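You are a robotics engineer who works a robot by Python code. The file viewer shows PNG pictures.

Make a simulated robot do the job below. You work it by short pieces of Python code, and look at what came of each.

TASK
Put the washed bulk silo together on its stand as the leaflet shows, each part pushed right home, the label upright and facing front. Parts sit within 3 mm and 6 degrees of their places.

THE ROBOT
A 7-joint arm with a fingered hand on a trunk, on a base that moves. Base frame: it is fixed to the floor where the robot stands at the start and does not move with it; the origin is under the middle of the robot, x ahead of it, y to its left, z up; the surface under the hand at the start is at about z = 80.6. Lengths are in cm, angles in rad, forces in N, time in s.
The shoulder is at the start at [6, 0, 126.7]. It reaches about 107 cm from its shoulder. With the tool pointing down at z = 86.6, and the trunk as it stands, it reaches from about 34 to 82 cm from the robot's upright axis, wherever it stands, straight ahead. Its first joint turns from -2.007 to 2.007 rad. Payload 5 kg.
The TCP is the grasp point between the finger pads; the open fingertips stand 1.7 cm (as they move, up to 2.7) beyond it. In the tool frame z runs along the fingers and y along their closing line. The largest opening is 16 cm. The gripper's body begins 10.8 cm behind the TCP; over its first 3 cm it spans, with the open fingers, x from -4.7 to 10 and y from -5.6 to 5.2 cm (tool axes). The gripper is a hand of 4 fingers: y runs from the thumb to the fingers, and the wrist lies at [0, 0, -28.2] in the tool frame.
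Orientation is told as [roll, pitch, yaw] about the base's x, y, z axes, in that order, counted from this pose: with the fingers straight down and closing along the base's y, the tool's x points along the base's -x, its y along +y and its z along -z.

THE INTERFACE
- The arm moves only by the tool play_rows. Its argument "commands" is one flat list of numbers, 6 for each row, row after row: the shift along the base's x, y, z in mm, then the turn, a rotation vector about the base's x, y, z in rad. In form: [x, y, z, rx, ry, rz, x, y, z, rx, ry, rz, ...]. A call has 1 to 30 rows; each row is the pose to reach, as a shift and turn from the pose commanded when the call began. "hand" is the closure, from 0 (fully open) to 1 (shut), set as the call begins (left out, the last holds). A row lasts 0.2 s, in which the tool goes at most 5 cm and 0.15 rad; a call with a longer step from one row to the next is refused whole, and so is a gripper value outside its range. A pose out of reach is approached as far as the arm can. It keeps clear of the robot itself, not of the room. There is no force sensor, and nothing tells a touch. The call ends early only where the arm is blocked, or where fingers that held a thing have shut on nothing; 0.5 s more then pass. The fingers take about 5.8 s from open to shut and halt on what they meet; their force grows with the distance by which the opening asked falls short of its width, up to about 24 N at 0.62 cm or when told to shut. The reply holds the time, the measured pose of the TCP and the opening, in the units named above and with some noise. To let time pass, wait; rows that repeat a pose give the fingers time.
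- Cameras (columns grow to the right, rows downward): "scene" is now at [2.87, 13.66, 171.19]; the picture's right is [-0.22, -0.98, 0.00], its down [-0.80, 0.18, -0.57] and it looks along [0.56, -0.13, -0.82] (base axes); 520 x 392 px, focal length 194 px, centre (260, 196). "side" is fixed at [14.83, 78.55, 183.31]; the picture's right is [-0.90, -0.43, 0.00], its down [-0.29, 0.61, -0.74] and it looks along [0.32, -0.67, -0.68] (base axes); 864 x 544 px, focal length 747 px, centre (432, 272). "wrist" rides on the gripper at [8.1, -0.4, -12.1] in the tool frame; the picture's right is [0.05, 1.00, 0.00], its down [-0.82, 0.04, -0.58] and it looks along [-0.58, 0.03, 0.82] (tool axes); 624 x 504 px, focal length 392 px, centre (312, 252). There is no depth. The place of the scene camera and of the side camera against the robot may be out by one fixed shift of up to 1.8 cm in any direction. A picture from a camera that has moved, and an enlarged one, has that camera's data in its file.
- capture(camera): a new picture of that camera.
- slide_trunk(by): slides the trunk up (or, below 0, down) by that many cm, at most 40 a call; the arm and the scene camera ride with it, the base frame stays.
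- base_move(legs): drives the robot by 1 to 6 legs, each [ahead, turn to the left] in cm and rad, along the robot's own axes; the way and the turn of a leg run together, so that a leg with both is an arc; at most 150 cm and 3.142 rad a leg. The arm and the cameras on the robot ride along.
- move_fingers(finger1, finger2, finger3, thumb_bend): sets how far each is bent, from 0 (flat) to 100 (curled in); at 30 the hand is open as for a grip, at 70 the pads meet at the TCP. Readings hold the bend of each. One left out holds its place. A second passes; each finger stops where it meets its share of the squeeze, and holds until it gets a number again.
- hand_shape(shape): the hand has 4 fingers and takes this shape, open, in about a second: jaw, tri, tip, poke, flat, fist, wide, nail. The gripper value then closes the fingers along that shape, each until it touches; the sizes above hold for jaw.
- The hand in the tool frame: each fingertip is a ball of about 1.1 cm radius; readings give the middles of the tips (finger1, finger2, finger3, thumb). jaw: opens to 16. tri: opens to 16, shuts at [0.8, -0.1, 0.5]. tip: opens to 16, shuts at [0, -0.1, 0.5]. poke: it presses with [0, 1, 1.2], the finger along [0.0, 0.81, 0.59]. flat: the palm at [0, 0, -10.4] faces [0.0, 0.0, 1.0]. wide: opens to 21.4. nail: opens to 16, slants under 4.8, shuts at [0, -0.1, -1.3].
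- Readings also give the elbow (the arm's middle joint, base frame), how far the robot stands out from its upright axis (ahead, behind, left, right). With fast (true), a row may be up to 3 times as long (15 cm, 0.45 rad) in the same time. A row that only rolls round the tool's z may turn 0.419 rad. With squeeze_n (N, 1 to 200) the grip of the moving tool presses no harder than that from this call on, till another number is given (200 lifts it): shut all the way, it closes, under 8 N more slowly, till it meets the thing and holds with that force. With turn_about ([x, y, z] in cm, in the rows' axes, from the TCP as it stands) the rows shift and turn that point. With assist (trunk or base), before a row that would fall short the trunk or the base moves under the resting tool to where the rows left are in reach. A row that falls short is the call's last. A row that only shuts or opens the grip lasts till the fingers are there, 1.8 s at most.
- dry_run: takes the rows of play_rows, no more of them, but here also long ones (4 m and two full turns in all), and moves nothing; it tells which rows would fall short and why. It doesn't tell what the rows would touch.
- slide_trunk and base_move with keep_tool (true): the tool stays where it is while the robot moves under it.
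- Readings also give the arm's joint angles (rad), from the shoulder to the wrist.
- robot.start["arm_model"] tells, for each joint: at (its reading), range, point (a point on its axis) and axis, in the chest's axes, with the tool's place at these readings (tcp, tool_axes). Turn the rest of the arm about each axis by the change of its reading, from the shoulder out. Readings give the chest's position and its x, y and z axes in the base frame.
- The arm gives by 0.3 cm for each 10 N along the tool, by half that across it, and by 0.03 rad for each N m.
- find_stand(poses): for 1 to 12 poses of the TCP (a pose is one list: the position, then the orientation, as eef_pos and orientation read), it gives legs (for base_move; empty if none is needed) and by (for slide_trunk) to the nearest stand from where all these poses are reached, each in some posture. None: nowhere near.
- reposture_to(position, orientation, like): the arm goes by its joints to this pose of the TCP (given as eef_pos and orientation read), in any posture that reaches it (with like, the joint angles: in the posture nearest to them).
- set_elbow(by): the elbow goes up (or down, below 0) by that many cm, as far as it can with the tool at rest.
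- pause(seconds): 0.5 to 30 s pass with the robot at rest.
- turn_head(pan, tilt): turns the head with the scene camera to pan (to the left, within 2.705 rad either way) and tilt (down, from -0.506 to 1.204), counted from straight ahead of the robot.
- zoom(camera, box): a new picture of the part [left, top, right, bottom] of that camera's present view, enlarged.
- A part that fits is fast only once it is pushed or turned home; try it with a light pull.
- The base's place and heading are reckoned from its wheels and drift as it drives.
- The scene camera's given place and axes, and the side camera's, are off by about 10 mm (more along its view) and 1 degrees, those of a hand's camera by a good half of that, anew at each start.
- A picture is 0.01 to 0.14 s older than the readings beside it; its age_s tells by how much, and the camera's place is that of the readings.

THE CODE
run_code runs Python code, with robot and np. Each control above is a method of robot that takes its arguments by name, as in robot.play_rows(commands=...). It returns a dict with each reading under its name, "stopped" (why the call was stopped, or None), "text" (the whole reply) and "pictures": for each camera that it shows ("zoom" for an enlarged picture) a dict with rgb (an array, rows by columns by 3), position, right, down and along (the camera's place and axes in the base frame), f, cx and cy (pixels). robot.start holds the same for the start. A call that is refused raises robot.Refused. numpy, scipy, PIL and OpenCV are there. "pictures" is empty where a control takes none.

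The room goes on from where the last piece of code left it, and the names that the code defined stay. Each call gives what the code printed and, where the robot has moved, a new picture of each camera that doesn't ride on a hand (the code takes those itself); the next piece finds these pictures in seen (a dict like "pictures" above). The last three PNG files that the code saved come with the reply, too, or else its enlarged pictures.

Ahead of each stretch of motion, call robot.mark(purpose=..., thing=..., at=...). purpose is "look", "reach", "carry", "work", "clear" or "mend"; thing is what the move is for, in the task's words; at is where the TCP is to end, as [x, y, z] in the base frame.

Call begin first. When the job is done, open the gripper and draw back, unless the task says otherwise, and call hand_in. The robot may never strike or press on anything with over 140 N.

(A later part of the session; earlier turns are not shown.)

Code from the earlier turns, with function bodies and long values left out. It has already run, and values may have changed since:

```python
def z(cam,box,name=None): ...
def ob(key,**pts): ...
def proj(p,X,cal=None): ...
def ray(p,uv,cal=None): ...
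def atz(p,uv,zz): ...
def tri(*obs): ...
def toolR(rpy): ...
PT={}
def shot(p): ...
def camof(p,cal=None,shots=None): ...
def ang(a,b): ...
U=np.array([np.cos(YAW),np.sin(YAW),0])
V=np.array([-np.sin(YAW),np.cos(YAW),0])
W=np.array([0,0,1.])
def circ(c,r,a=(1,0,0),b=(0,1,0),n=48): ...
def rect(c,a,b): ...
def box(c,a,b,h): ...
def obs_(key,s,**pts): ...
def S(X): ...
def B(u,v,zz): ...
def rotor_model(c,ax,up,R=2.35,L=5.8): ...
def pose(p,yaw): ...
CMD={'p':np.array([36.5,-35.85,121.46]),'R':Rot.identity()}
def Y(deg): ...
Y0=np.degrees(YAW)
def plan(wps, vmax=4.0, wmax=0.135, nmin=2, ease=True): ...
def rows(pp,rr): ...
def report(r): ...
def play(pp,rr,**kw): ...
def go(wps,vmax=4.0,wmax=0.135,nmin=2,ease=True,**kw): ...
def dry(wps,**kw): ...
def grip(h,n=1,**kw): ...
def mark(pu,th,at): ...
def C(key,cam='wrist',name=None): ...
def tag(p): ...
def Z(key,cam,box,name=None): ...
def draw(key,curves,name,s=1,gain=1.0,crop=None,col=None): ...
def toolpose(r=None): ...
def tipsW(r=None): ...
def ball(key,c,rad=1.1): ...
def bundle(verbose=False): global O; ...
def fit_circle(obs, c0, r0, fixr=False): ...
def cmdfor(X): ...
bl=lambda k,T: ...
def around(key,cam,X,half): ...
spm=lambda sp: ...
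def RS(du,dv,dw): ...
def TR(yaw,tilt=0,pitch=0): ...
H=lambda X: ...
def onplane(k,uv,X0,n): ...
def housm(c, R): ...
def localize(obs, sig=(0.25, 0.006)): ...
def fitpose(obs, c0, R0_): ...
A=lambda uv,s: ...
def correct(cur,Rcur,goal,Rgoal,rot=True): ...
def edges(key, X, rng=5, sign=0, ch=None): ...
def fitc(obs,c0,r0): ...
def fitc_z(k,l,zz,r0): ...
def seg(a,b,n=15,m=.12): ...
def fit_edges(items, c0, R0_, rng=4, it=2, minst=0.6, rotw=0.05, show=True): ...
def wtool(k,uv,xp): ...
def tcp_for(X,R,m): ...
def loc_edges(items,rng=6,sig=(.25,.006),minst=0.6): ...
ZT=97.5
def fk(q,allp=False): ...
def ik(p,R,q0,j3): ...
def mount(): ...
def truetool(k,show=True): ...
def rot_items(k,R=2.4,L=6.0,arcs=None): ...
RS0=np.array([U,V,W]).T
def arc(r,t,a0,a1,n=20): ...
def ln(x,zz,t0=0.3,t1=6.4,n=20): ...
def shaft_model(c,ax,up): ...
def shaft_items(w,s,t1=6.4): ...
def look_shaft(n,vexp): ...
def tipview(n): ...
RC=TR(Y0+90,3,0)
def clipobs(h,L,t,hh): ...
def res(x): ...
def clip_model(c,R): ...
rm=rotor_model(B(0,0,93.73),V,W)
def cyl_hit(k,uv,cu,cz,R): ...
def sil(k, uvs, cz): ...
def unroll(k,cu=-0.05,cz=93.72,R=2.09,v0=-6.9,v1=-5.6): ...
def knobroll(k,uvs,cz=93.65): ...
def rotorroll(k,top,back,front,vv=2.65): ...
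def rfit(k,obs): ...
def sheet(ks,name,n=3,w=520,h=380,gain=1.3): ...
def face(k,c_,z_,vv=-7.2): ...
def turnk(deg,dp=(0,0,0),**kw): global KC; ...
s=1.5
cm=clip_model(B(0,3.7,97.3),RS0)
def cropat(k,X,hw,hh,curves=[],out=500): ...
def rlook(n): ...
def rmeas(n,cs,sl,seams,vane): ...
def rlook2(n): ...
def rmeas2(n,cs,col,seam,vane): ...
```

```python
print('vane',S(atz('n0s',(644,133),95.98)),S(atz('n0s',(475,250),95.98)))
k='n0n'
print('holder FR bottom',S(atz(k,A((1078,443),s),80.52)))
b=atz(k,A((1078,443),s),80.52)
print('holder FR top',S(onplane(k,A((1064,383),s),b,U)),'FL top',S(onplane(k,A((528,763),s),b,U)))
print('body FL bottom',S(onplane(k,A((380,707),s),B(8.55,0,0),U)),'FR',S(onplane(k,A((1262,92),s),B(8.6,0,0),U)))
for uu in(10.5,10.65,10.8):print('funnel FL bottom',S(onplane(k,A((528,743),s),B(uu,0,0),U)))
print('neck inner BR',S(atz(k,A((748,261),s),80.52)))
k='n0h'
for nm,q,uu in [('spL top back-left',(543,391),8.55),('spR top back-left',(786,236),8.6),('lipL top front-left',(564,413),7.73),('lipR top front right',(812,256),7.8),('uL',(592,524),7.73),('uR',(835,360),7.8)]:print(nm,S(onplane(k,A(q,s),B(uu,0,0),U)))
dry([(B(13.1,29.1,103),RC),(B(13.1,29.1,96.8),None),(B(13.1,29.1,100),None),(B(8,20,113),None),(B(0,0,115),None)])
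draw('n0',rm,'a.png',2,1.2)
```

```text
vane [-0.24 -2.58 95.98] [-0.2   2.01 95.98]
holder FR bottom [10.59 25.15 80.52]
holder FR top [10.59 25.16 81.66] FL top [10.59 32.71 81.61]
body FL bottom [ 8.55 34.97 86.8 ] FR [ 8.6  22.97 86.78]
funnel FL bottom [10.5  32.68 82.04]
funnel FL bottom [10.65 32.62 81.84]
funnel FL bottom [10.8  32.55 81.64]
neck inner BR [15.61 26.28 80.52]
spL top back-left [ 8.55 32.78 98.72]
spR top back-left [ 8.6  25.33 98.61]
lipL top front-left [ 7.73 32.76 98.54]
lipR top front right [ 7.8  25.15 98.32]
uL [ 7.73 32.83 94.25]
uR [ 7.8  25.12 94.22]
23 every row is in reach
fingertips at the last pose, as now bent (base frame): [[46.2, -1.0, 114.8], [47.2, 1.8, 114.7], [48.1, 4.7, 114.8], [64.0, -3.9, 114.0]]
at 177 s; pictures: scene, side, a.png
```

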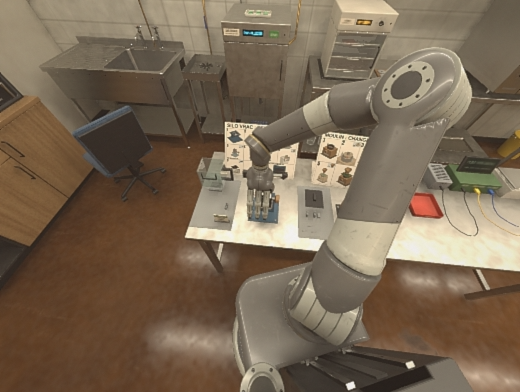

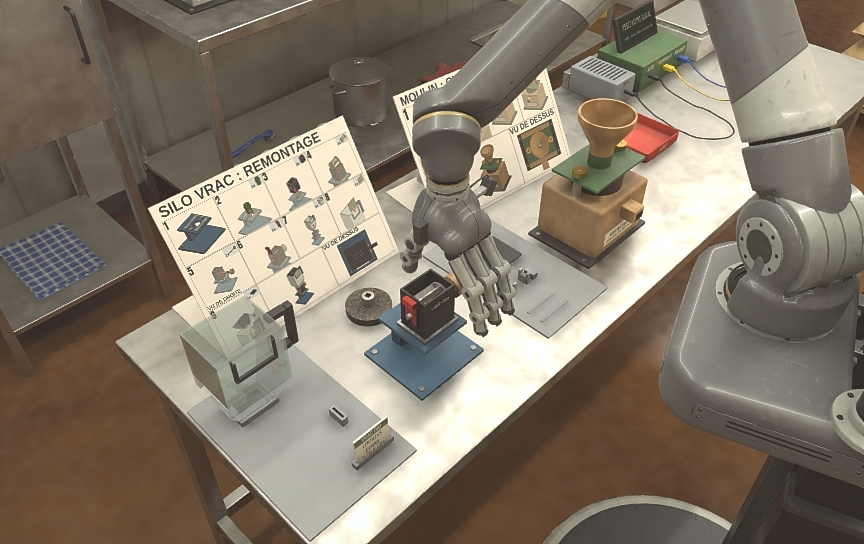

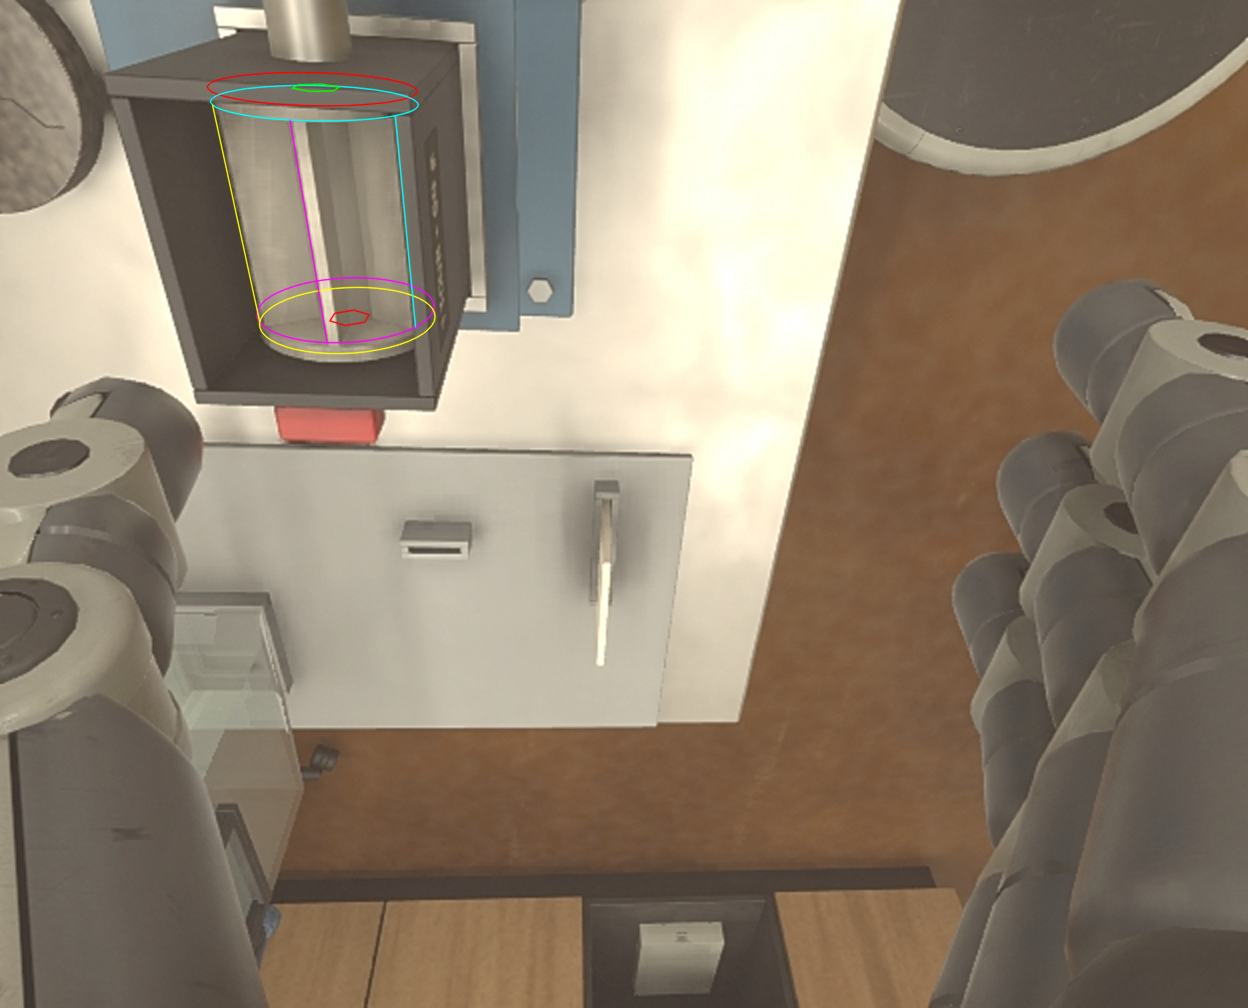

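```python
RH=TR(Y0+90,1)
mark('reach','hopper',B(13.05,29.1,96.8))
r=go([(B(3,16,104.5),None),(B(12.3,28,103.5),RH),(B(13.05,29.1,101.6),None)],vmax=4,hand=0.17)
C('n1');around('n1s','side',B(13.5,28.5,96),90)
def hop_model(c,R):
    f=lambda l:np.array(l,float)@R.T+c
    q=lambda a,b,z:[(-a,b,z),(-a,-b,z),(a,-b,z),(a,b,z),(-a,b,z)]
    return [f(q(4.96,6,0)),f(q(4.96,6,-12)),f(q(2.9,3.6,-17)),f(q(2.4,3.08,-18.28)),f([(-5.76,3.83,-.4),(-5.76,3.83,-4.6),(-5.76,-3.83,-4.6),(-5.76,-3.83,-.4)])]
HC0=B(13.53,28.97,98.8)
draw('n1',hop_model(HC0,RS0),'a.png',2,1.2);draw('n1s',hop_model(HC0,RS0),'b.png',1.3,1.2)
print(S(tipsW()[0]),S(tipsW()[1]),S(tipsW()[2]),S(tipsW()[3]))
```

```text
stop None | S [ 13.02  29.06 101.53] err(S) [-0.03 -0.04 -0.07] rot err deg [-0.34  0.43  0.12] open 13.15 t 179.2
   tips [[3.02, 7.62, 0.59], [0.04, 7.7, 0.51], [-3.11, 7.66, 0.72], [-0.03, -7.91, 0.41]] bend [37.0, 37.0, 37.0, 38.0] q [-0.047, 1.23, 0.719, 0.771, -1.154, 1.588, -2.745] chest [0.04, -0.02, 126.86]
[  5.39  26.02 101.15] [  5.31  29.   101.21] [  5.34  32.15 100.98] [ 20.91  29.1  100.92]
at 179 s; pictures: scene, side, a.png, b.png
```

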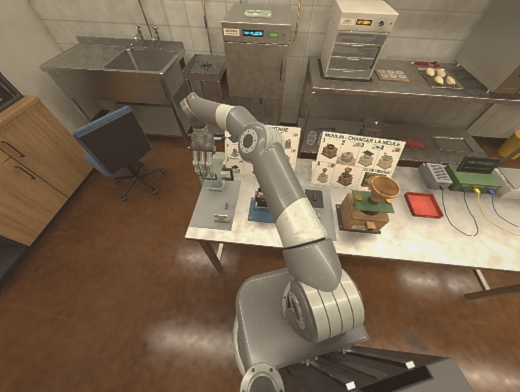

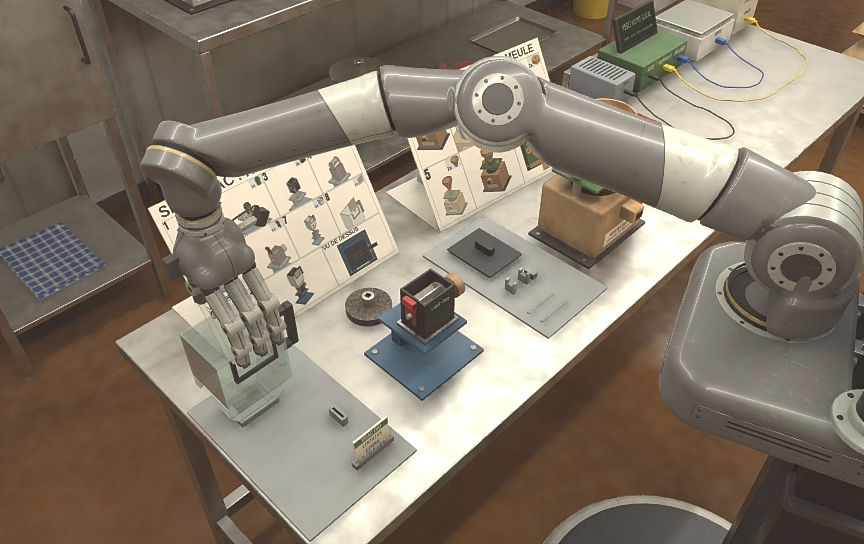

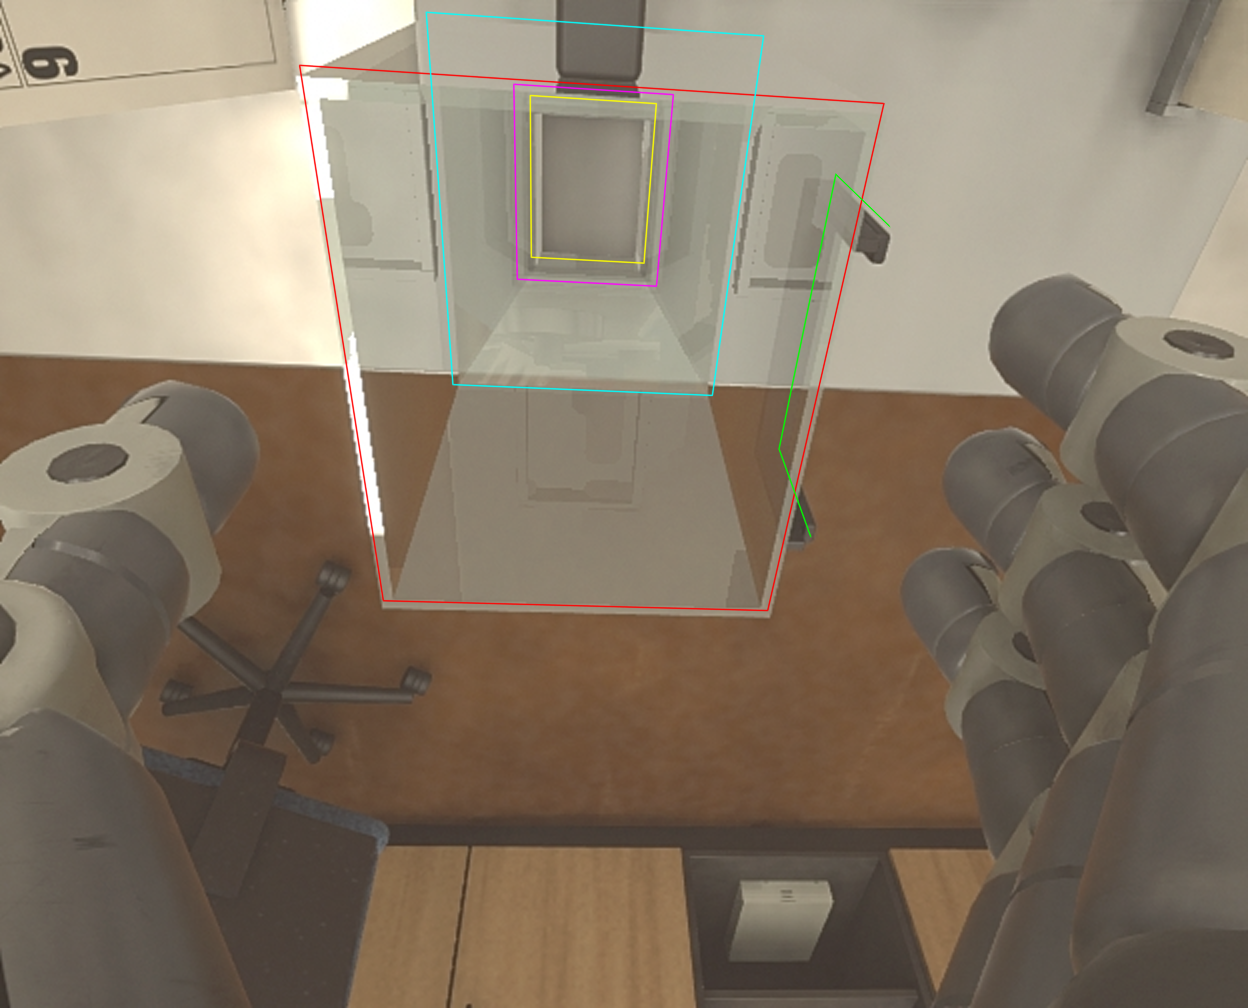

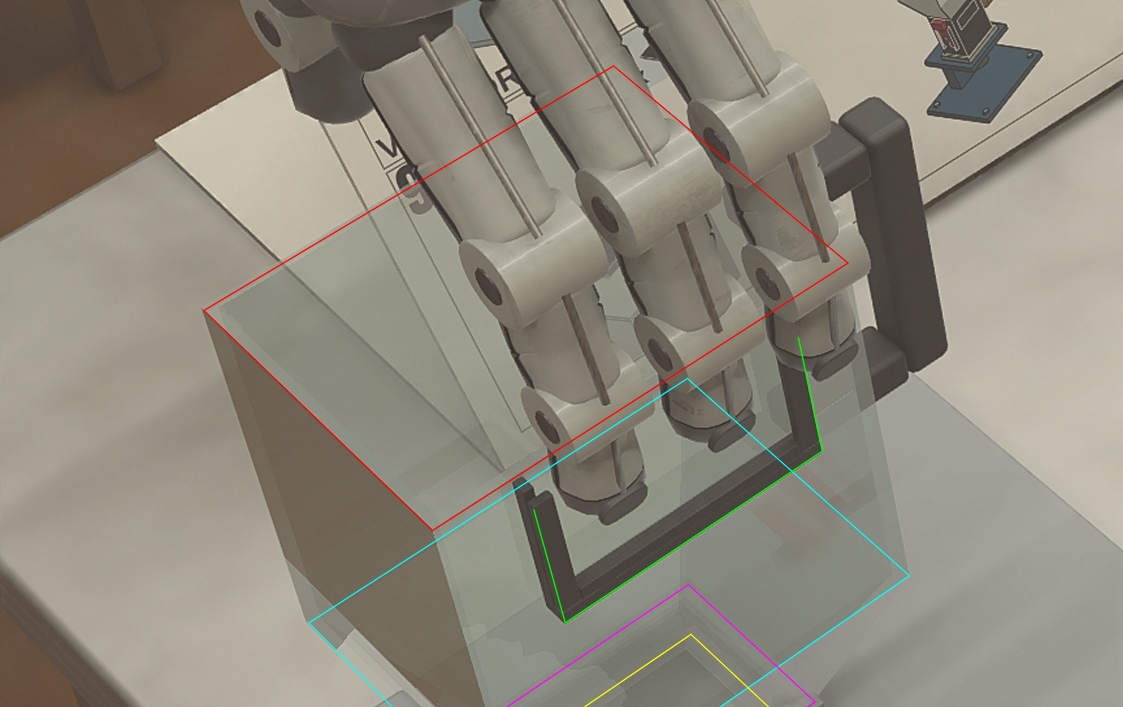

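```python
hp=lambda m,c=HC0,R=RS0:c+R@np.array(m,float)
localize([('n1',hp((4.96,-6,0)),A((301,74),2)),('n1',hp((-4.96,-6,0)),A((885,112),2)),('n1',hp((-4.96,6,0)),A((770,618),2)),('n1',hp((4.96,6,0)),A((383,608),2))])
p_,R_=truetool('n1');e=S(p_)-S(CMD['p'])
for q in [(543,115),(645,120),(636,255),(542,251)]:print(S(atz('n1',A(q,2),80.52))-S(HC0))
around('n1a','wrist',hp((-5.4,-3.6,-.3)),30);draw('n1a',[],'c.png',1.5,1.4)
g=np.array([13.13,28.97,96.85])-e*[1,1,0]
mark('reach','hopper',B(*g))
r=go([(B(g[0],g[1],99.5),None),(B(*g),None)],vmax=1.8,hand=0.25)
r=grip(0.5,4,squeeze_n=16)
C('n2');around('n2s','side',B(13.5,28,91),115)
draw('n2',hop_model(HC0,RS0),'a.png',2,1.2);draw('n2s',hop_model(HC0,RS0),'b.png',1.3,1.2)
print(np.array([S(t) for t in tipsW()]))
```

```text
loc [-0.01 -0.09  0.04] [ 0.26 -0.03 -0.01] max px 0.4937524959847224
true tool [ 13.14  29.03 101.47] minus cmd [ 0.09 -0.07 -0.13] rot [-0.51  0.21  0.11]
[  1.95  -2.65 -18.28]
[ -1.96  -2.7  -18.28]
[ -1.98   2.51 -18.28]
[  1.98   2.55 -18.28]
stop None | S [13.18 29.06 96.76] err(S) [ 0.13  0.01 -0.09] rot err deg [-0.23  0.2   0.12] open 11.98 t 180.6
   tips [[3.04, 7.01, 0.69], [0.05, 7.05, 0.64], [-2.97, 7.05, 0.75], [-0.01, -7.17, 0.49]] bend [40.0, 40.0, 40.0, 40.0] q [-0.038, 1.3, 0.745, 0.773, -1.185, 1.52, -2.704] chest [0.05, -0.06, 126.72]
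stop None | S [13.17 29.07 96.73] err(S) [ 0.13  0.02 -0.12] rot err deg [-0.23  0.2   0.12] open 9.78 t 182.1
   tips [[3.03, 6.23, 0.61], [-0.01, 5.38, 0.58], [-2.91, 6.07, 0.62], [0.02, -6.43, 0.35]] bend [44.0, 48.0, 45.0, 45.0] q [-0.037, 1.3, 0.745, 0.775, -1.185, 1.518, -2.702] chest [0.06, -0.05, 126.72]
[[ 6.94 26.02 96.26]
 [ 7.78 29.06 96.26]
 [ 7.08 31.96 96.23]
 [19.59 29.06 96.25]]
at 182 s; pictures: scene, side, c.png, a.png, b.png
```

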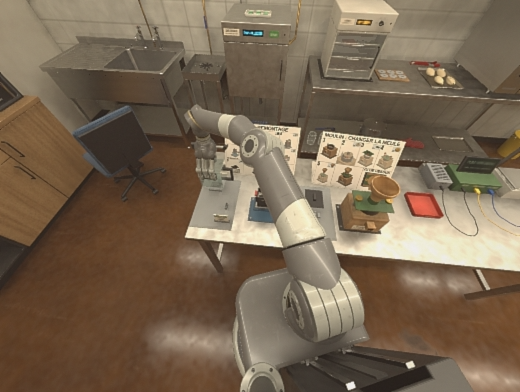

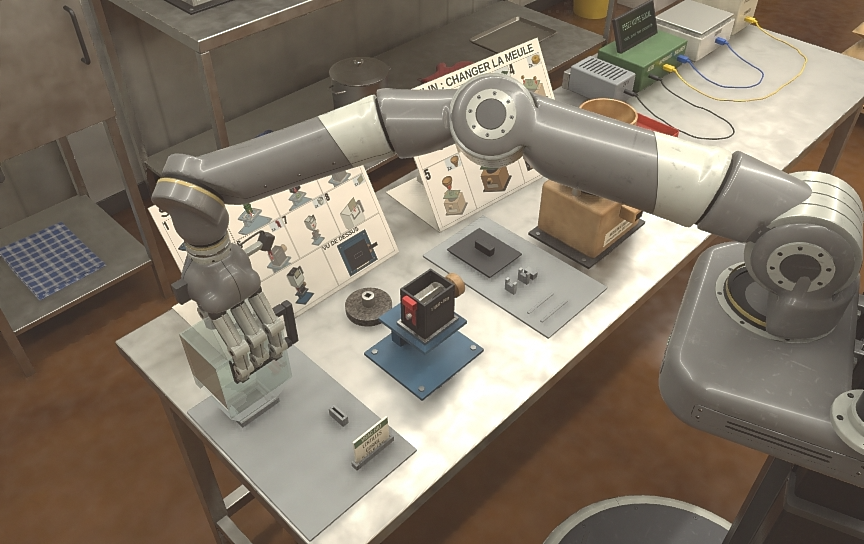

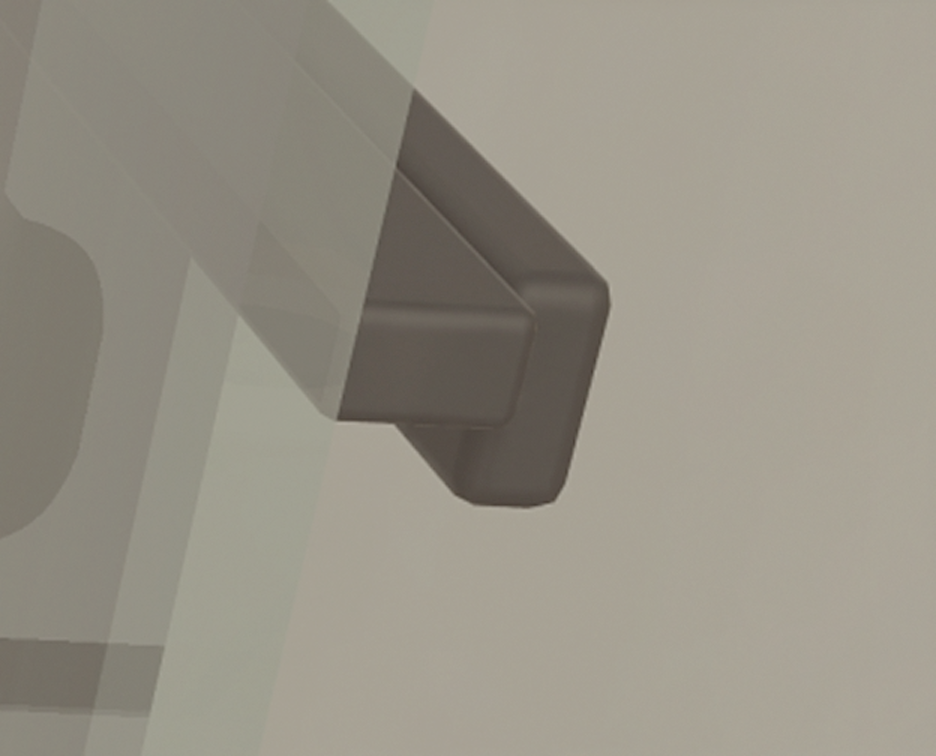

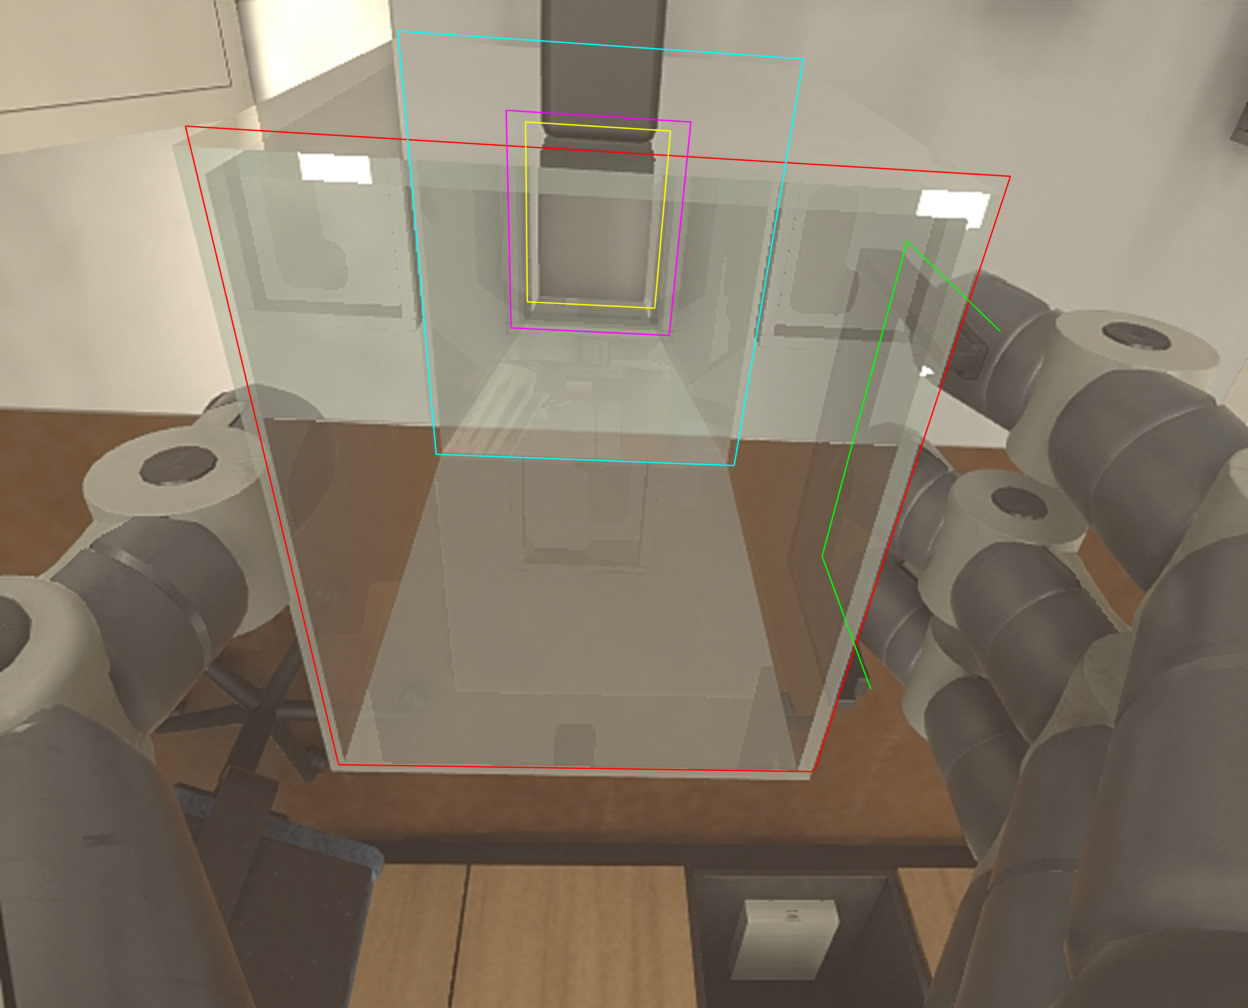

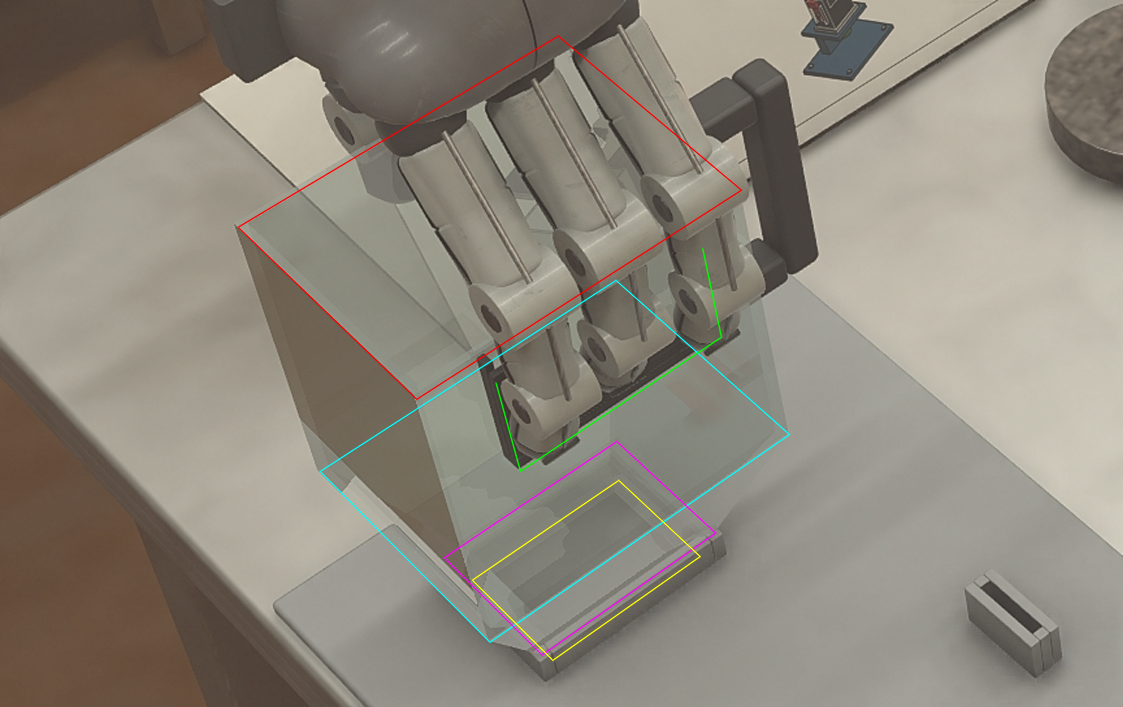

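```python
g=S(CMD['p'])
mark('carry','hopper',B(-0.55,0.15,112.6))
r=go([(B(g[0],g[1],98.6),None),(B(g[0]-0.5,g[1]-0.8,102),None),(B(8,20,112.5),None),(B(1.5,6,116.6),None),(B(-0.55,0.15,115.0),None)],vmax=2.8)
C('n3');around('n3s','side',B(0,0,106),150);around('n3n','side',B(0,0,98.5),50)
HCe=B(0,0,98.8+115-96.85)
draw('n3',hop_model(HCe,RS0),'a.png',2,1.2);draw('n3s',hop_model(HCe,RS0),'b.png',1.5,1.2);draw('n3n',[],'c.png',1.5,1.3)
```

```text
stop None | S [ -0.46   0.2  115.09] err(S) [0.09 0.05 0.09] rot err deg [ 0.   -0.14  0.12] open 9.77 t 186.1
   tips [[3.03, 6.23, 0.61], [-0.01, 5.38, 0.58], [-2.91, 6.07, 0.62], [0.02, -6.43, 0.35]] bend [44.0, 48.0, 45.0, 45.0] q [0.876, 0.508, 1.073, 1.888, -0.848, 1.255, -2.756] chest [0.06, -0.06, 126.77]
at 186 s; pictures: scene, side, a.png, b.png, c.png
```

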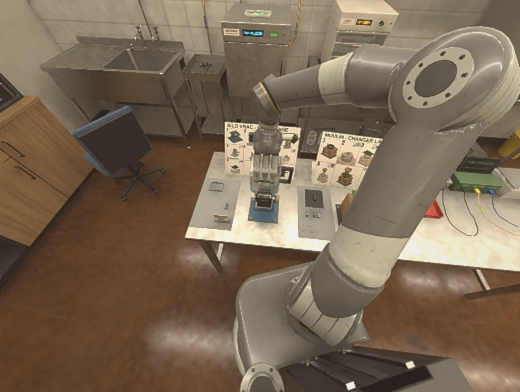

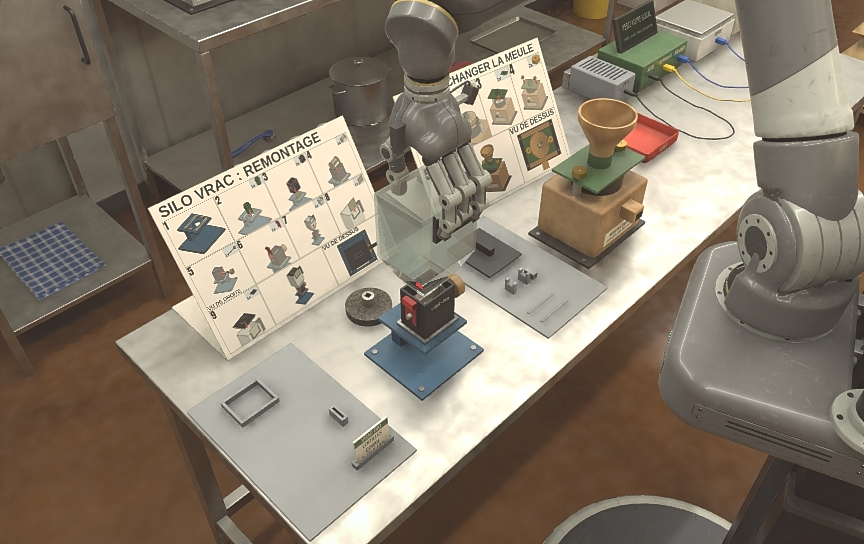

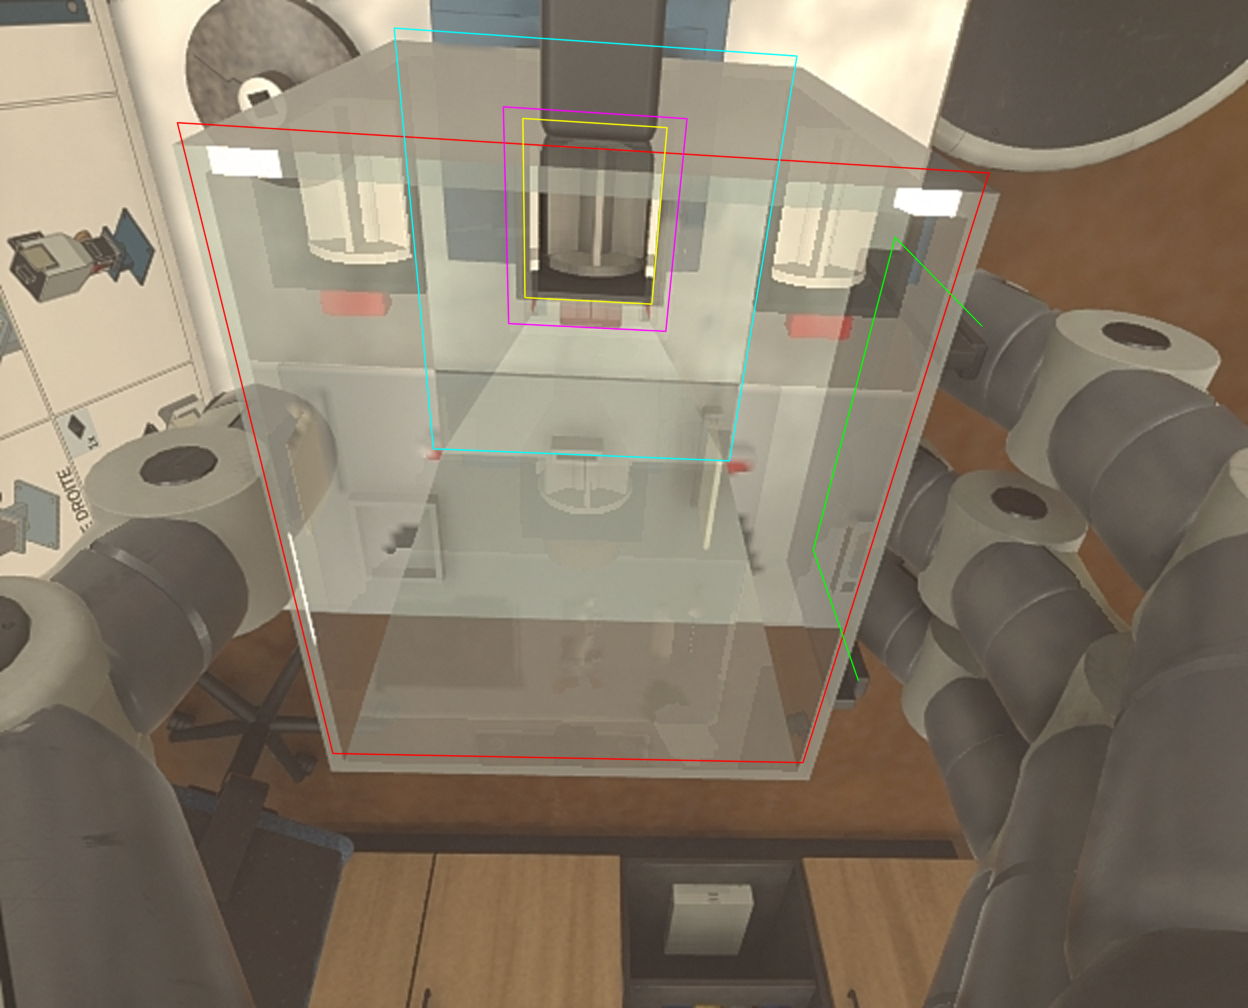

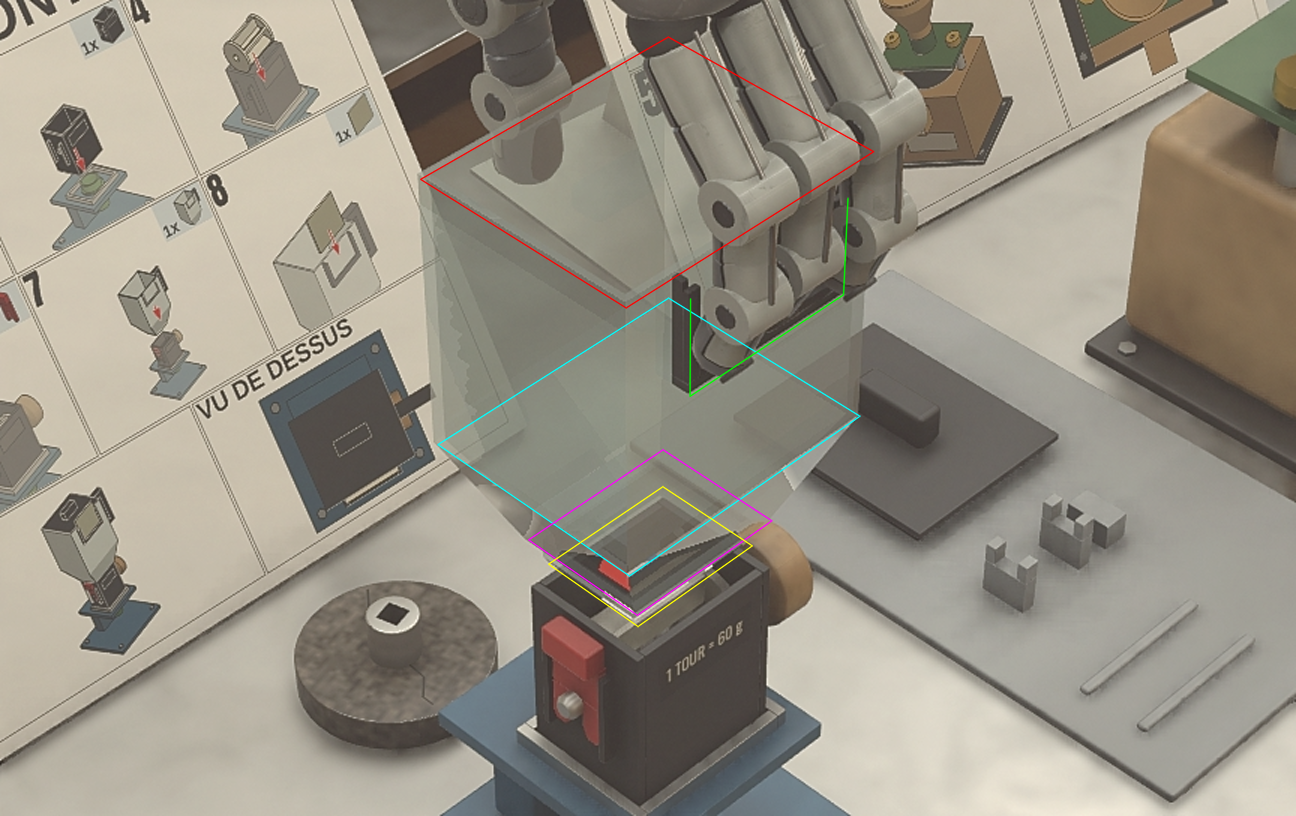

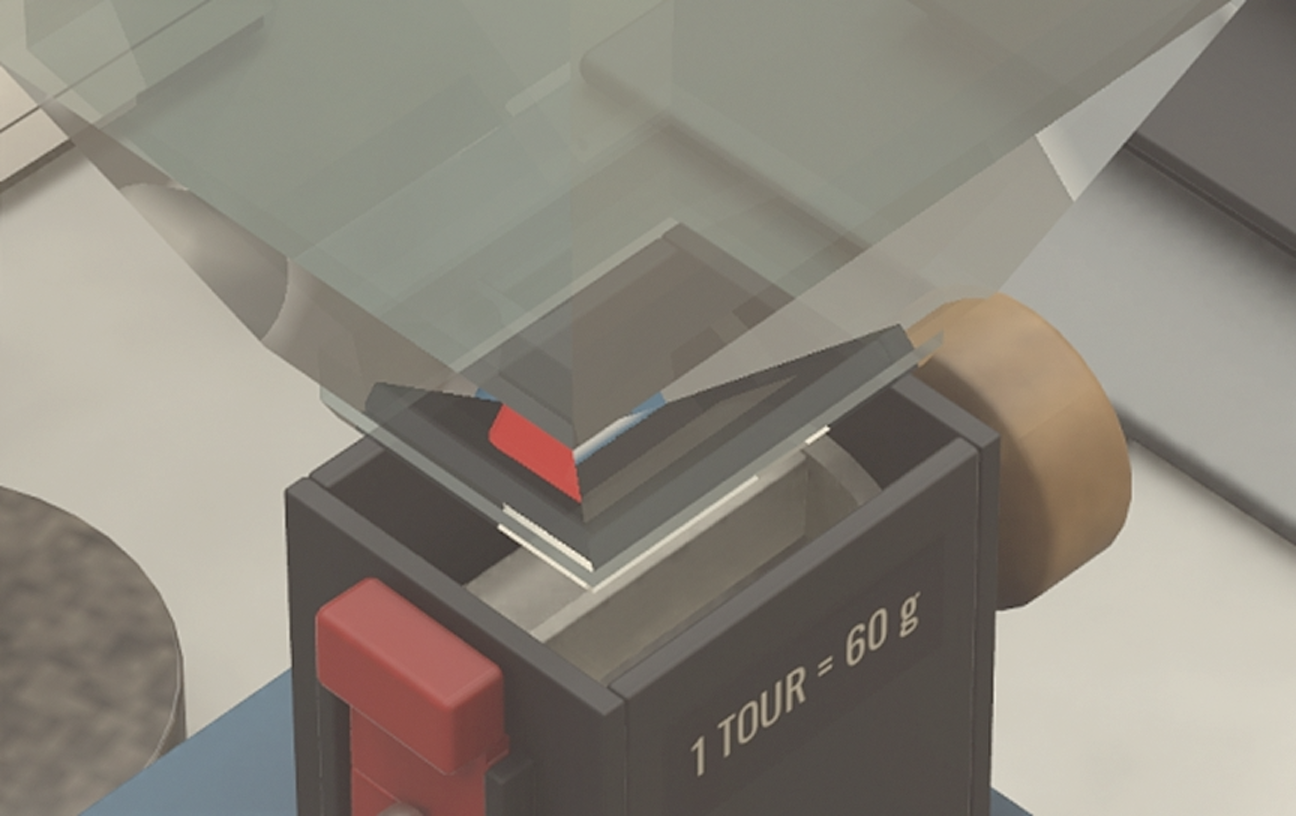

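```python
around('n3a','wrist',B(0,0,98),65)
draw('n3a',[np.array([B(2.5,3.18,ZT),B(-2.5,3.18,ZT),B(-2.5,-3.18,ZT),B(2.5,-3.18,ZT),B(2.5,3.18,ZT)])]+rotor_model(B(-0.1,0.1,93.72),V,W*np.cos(.045)-U*np.sin(.045))[2:4]+cm[1:],'a.png',1.8,1.5)
draw('n3',[v[None] for k,v in PT.items()],'b.png',2,1.2)
print({k:(S(v).round(2).tolist(),(proj('n3',v)*2).round().tolist()) for k,v in PT.items()})
```

```text
{'bBL': ([7.01, 6.58, 81.2], [470.0, 240.0]), 'bBR': ([6.97, -6.57, 81.21], [456.0, -35.0]), 'bFL': ([-4.98, 6.58, 81.2], [675.0, 251.0]), 'bFR': ([-4.99, -6.59, 81.22], [702.0, -17.0]), 'f1_0': ([-12.37, -31.49, 121.06], [-730.0, 2698.0]), 'f2_0': ([-9.53, -30.5, 121.04], [-506.0, 2754.0]), 'f3_0': ([-6.68, -29.55, 120.99], [-252.0, 2823.0]), 'fBL': ([3.44, 4.13, 89.6], [519.0, 247.0]), 'fBR': ([3.49, -4.12, 89.59], [514.0, 49.0]), 'fFL': ([-3.48, 4.13, 89.59], [663.0, 255.0]), 'fFR': ([-3.44, -4.15, 89.58], [680.0, 59.0]), 'hA': ([4.52, 31.08, 89.2], [510.0, 640.0]), 'hB': ([2.32, 25.73, 89.2], [542.0, 582.0]), 'hC': ([-4.26, 28.51, 89.21], [641.0, 617.0]), 'hCb': ([-4.26, 28.52, 80.55], [636.0, 537.0]), 'hD': ([-1.99, 33.84, 89.2], [603.0, 670.0]), 'kBR': ([24.5, -15.82, 80.38], [14.0, -340.0]), 'kTL': ([39.69, 25.96, 106.53], [-336.0, 822.0]), 'kTR': ([39.44, -15.98, 106.53], [-2443.0, -1055.0]), 'lBL': ([16.82, -22.45, 81.66], [144.0, -600.0]), 'lBR': ([16.78, -32.38, 81.68], [41.0, -1180.0]), 'lFL': ([4.89, -22.4, 81.67], [485.0, -560.0]), 'lFR': ([4.86, -32.32, 81.67], [472.0, -1112.0]), 'mLFR': ([-12.95, 15.55, 80.53], [780.0, 388.0]), 'mRBL': ([19.93, -18.47, 80.54], [106.0, -428.0]), 'mRBR': ([19.97, -37.34, 80.54], [-137.0, -1553.0]), 'mRFL': ([-12.96, -18.49, 80.52], [926.0, -347.0]), 'mRFR': ([-12.91, -37.41, 80.54], [1122.0, -1343.0]), 'mbB': ([7.04, -40.32, 81.09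], [363.0, -1790.0]), 'spout': ([-7.4, -33.53, 86.4], [961.0, -1351.0]), 'stone': ([16.4, -0.38, 84.08], [262.0, 105.0]), 'tBL': ([6.96, 5.2, 88.84], [448.0, 260.0]), 'tBR': ([6.95, -5.17, 88.85], [431.0, 12.0]), 'tFL': ([-4.49, 5.16, 88.86], [680.0, 272.0]), 'tFR': ([-4.47, -5.17, 88.86], [705.0, 31.0]), 'clF': ([-1.21, 19.93, 80.73], [601.0, 439.0]), 'hoFL': ([10.35, 32.78, 80.84], [445.0, 576.0]), 'hoFR': ([10.46, 25.25, 80.65], [436.0, 495.0]), 'labL': ([-8.4, 24.41, 86.79], [706.0, 548.0]), 'labR': ([-8.42, 17.48, 86.83], [720.0, 461.0]), 'lhL': ([-9.19, 24.96, 80.83], [707.0, 503.0]), 'lhR': ([-9.06, 16.97, 80.72], [719.0, 406.0]), 'oBL': ([18.49, 34.99, 98.85], [262.0, 797.0]), 'oBR': ([18.46, 22.97, 98.88], [213.0, 658.0]), 'oFL': ([8.52, 34.94, 98.86], [429.0, 799.0]), 'oFR': ([8.61, 22.97, 98.77], [409.0, 661.0]), 'oFRb': ([8.5, 23.01, 87.02], [447.0, 525.0]), 'uL': ([7.72, 32.77, 94.18], [452.0, 714.0]), 'uR': ([7.8, 25.12, 94.14], [443.0, 628.0]), 'f11': ([4.96, -30.7, 95.98], [344.0, -1919.0]), 'f21': ([-3.0, -33.78, 93.98], [872.0, -2085.0]), 'mbF': ([-4.94, -40.41, 81.05], [869.0, -1697.0]), 'suLB': ([0.96, -22.95, 83.43], [594.0, -600.0]), 'suLF': ([-0.88, -22.94, 83.44], [648.0, -593.0]), 'suRB': ([0.95, -26.95, 83.46], [599.0, -809.0]), 'suRF': ([-0.9, -26.95, 83.46], [659.0, -801.0]), 'th1': ([-12.05, -33.78, 94.23], [1434.0, -1992.0]), 'hDb': ([-2.0, 33.83, 80.56], [603.0, 588.0]), 'gBL': ([2.88, 3.56, 97.5], [515.0, 298.0]), 'gFL': ([-2.9, 3.54, 97.51], [662.0, 305.0]), 'gFR': ([-2.92, -3.57, 97.5], [681.0, 106.0])}
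at 186 s; pictures: a.png, b.png
```

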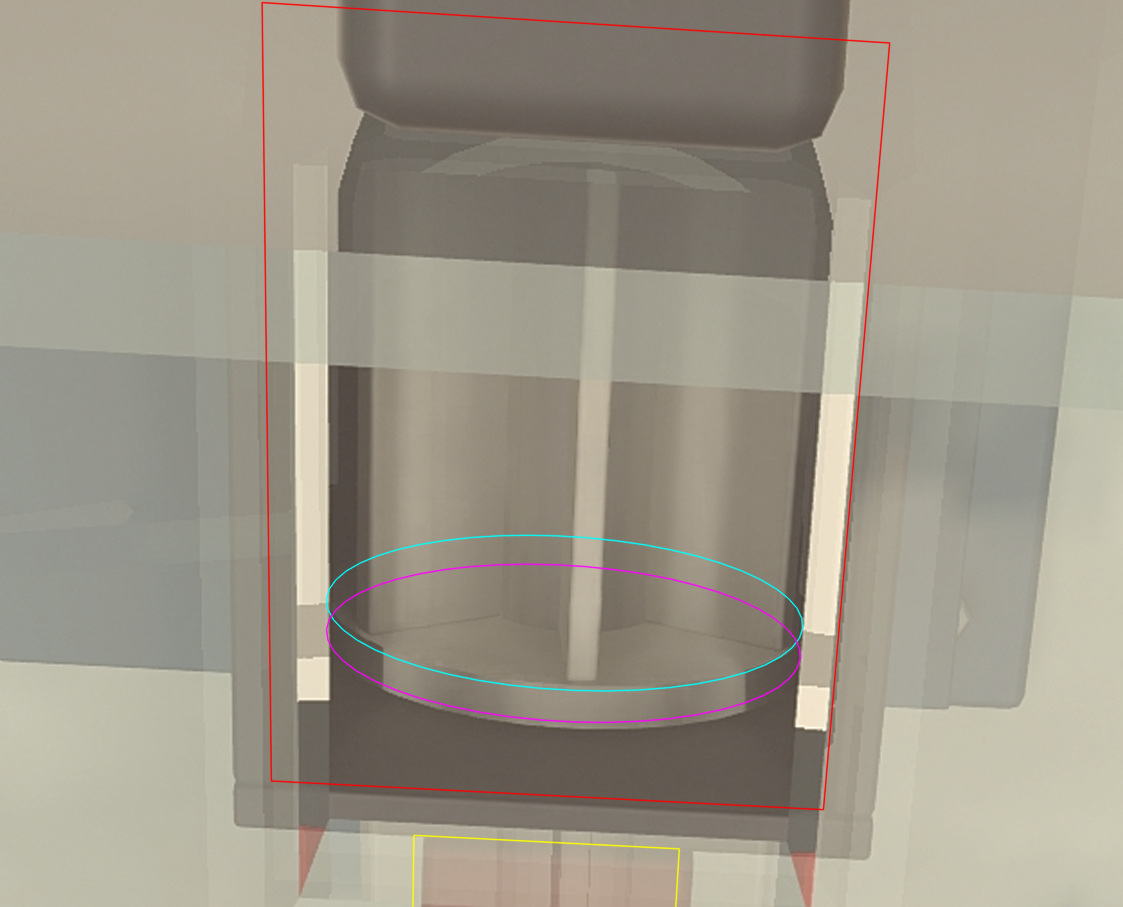

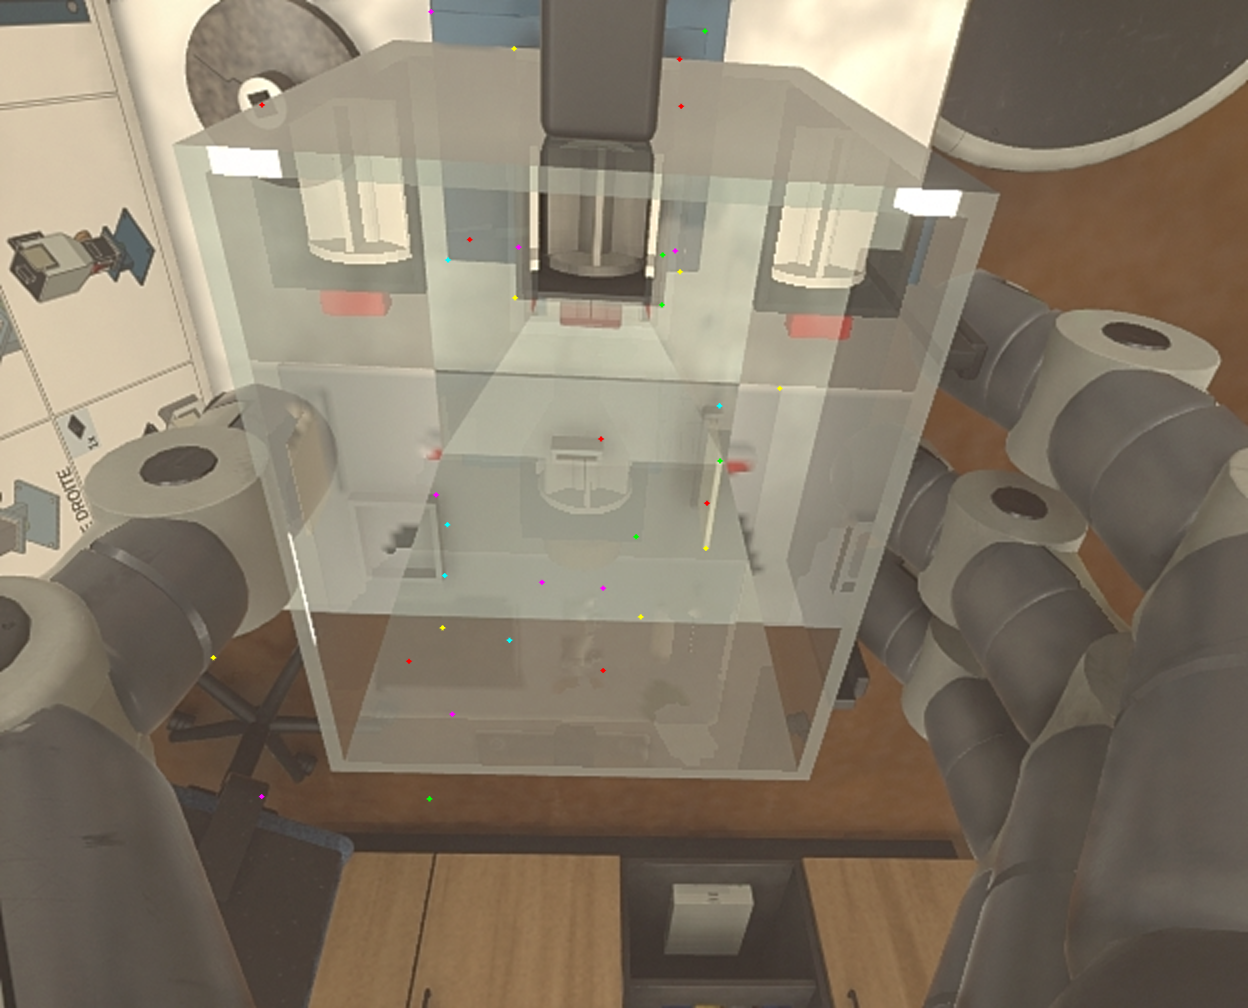

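```python
localize([('n3a',B(2.9,3.57,ZT),A((234,826),1.8)),('n3a',B(-2.9,3.57,ZT),A((870,860),1.8)),('n3','tBL',A((447,259),2)),('n3a','tFL',A((950,708),1.8)),('n3','stone',A((262,102),2))])
truetool('n3')
obsH=[('n3',(4.96,-6,0),A((175,143),2)),('n3',(-4.96,-6,0),A((999,194),2)),('n3',(-4.96,6,0),A((809,780),2)),('n3',(4.96,6,0),A((331,771),2)),
 ('n3',(4.96,-6,-12.02),A((395,40),2)),('n3',(-4.96,-6,-12.02),A((800,68),2)),
 ('n3s',(4.96,6,0),A((419,176),s)),('n3s',(-4.96,6,0),A((626,304),s)),('n3s',(4.96,6,-12.02),A((436,443),s)),('n3s',(-4.96,-6,-12.02),A((859,414),s)),
 ('n3n',(-4.96,6,-12.02),A((573,452),s))]
c,R,a=fitpose(obsH,HCe,RS0)
print('neck bottom centre',S(c+R@[0,0,-18.28]))
zz=S(c+R@[0,0,-18.0])[2]
for zz_ in(zz,zz+.1,zz+.2):
    q=[S(atz('n3n',A(u_,s),zz_)) for u_ in [(320,393),(592,568),(943,332)]];print(np.array(q),(q[0]+q[2])/2)
zb=S(c+R@[0,0,-18.28])[2]
print([S(atz('n3a',A(u_,1.8),zb)) for u_ in [(328,700),(796,728),(328,252),(830,281)]])
draw('n3n',hop_model(c,R),'a.png',1.5,1.3)
```

```text
loc [-0.04 -0.29  0.05] [-0.38  0.   -0.17] max px 1.0408167886459694
true tool [ -0.41  -0.04 114.97] minus cmd [ 0.14 -0.19 -0.03] rot [ 0.34 -0.2   0.25]
pose S [ -0.01   0.03 117.12] rot(u,v,w) deg [0.47 0.   0.13] res [-0.2  0.3 -0.1 -0.  -1.   0.5  0.7  0.4  0.2 -0.8  0.3 -0.8  0.5 -0.6  0.1 -0.4 -0.5 -0.2 -0.8  1.1  0.2  0.3]
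neck bottom centre [-0.01  0.18 98.84]
[[ 2.6   3.16 99.12]
 [-2.08  2.99 99.12]
 [-2.21 -3.17 99.12]] [ 0.19 -0.01 99.12]
[[ 2.52  3.23 99.22]
 [-2.15  3.06 99.22]
 [-2.29 -3.1  99.22]] [ 0.12  0.07 99.22]
[[ 2.45  3.3  99.32]
 [-2.23  3.13 99.32]
 [-2.36 -3.02 99.32]] [ 0.04  0.14 99.32]
[array([ 1.96,  1.88, 98.84]), array([-2.02,  1.9 , 98.84]), array([ 1.96, -1.7 , 98.84]), array([-1.99, -1.72, 98.84])]
at 186 s; pictures: a.png
```

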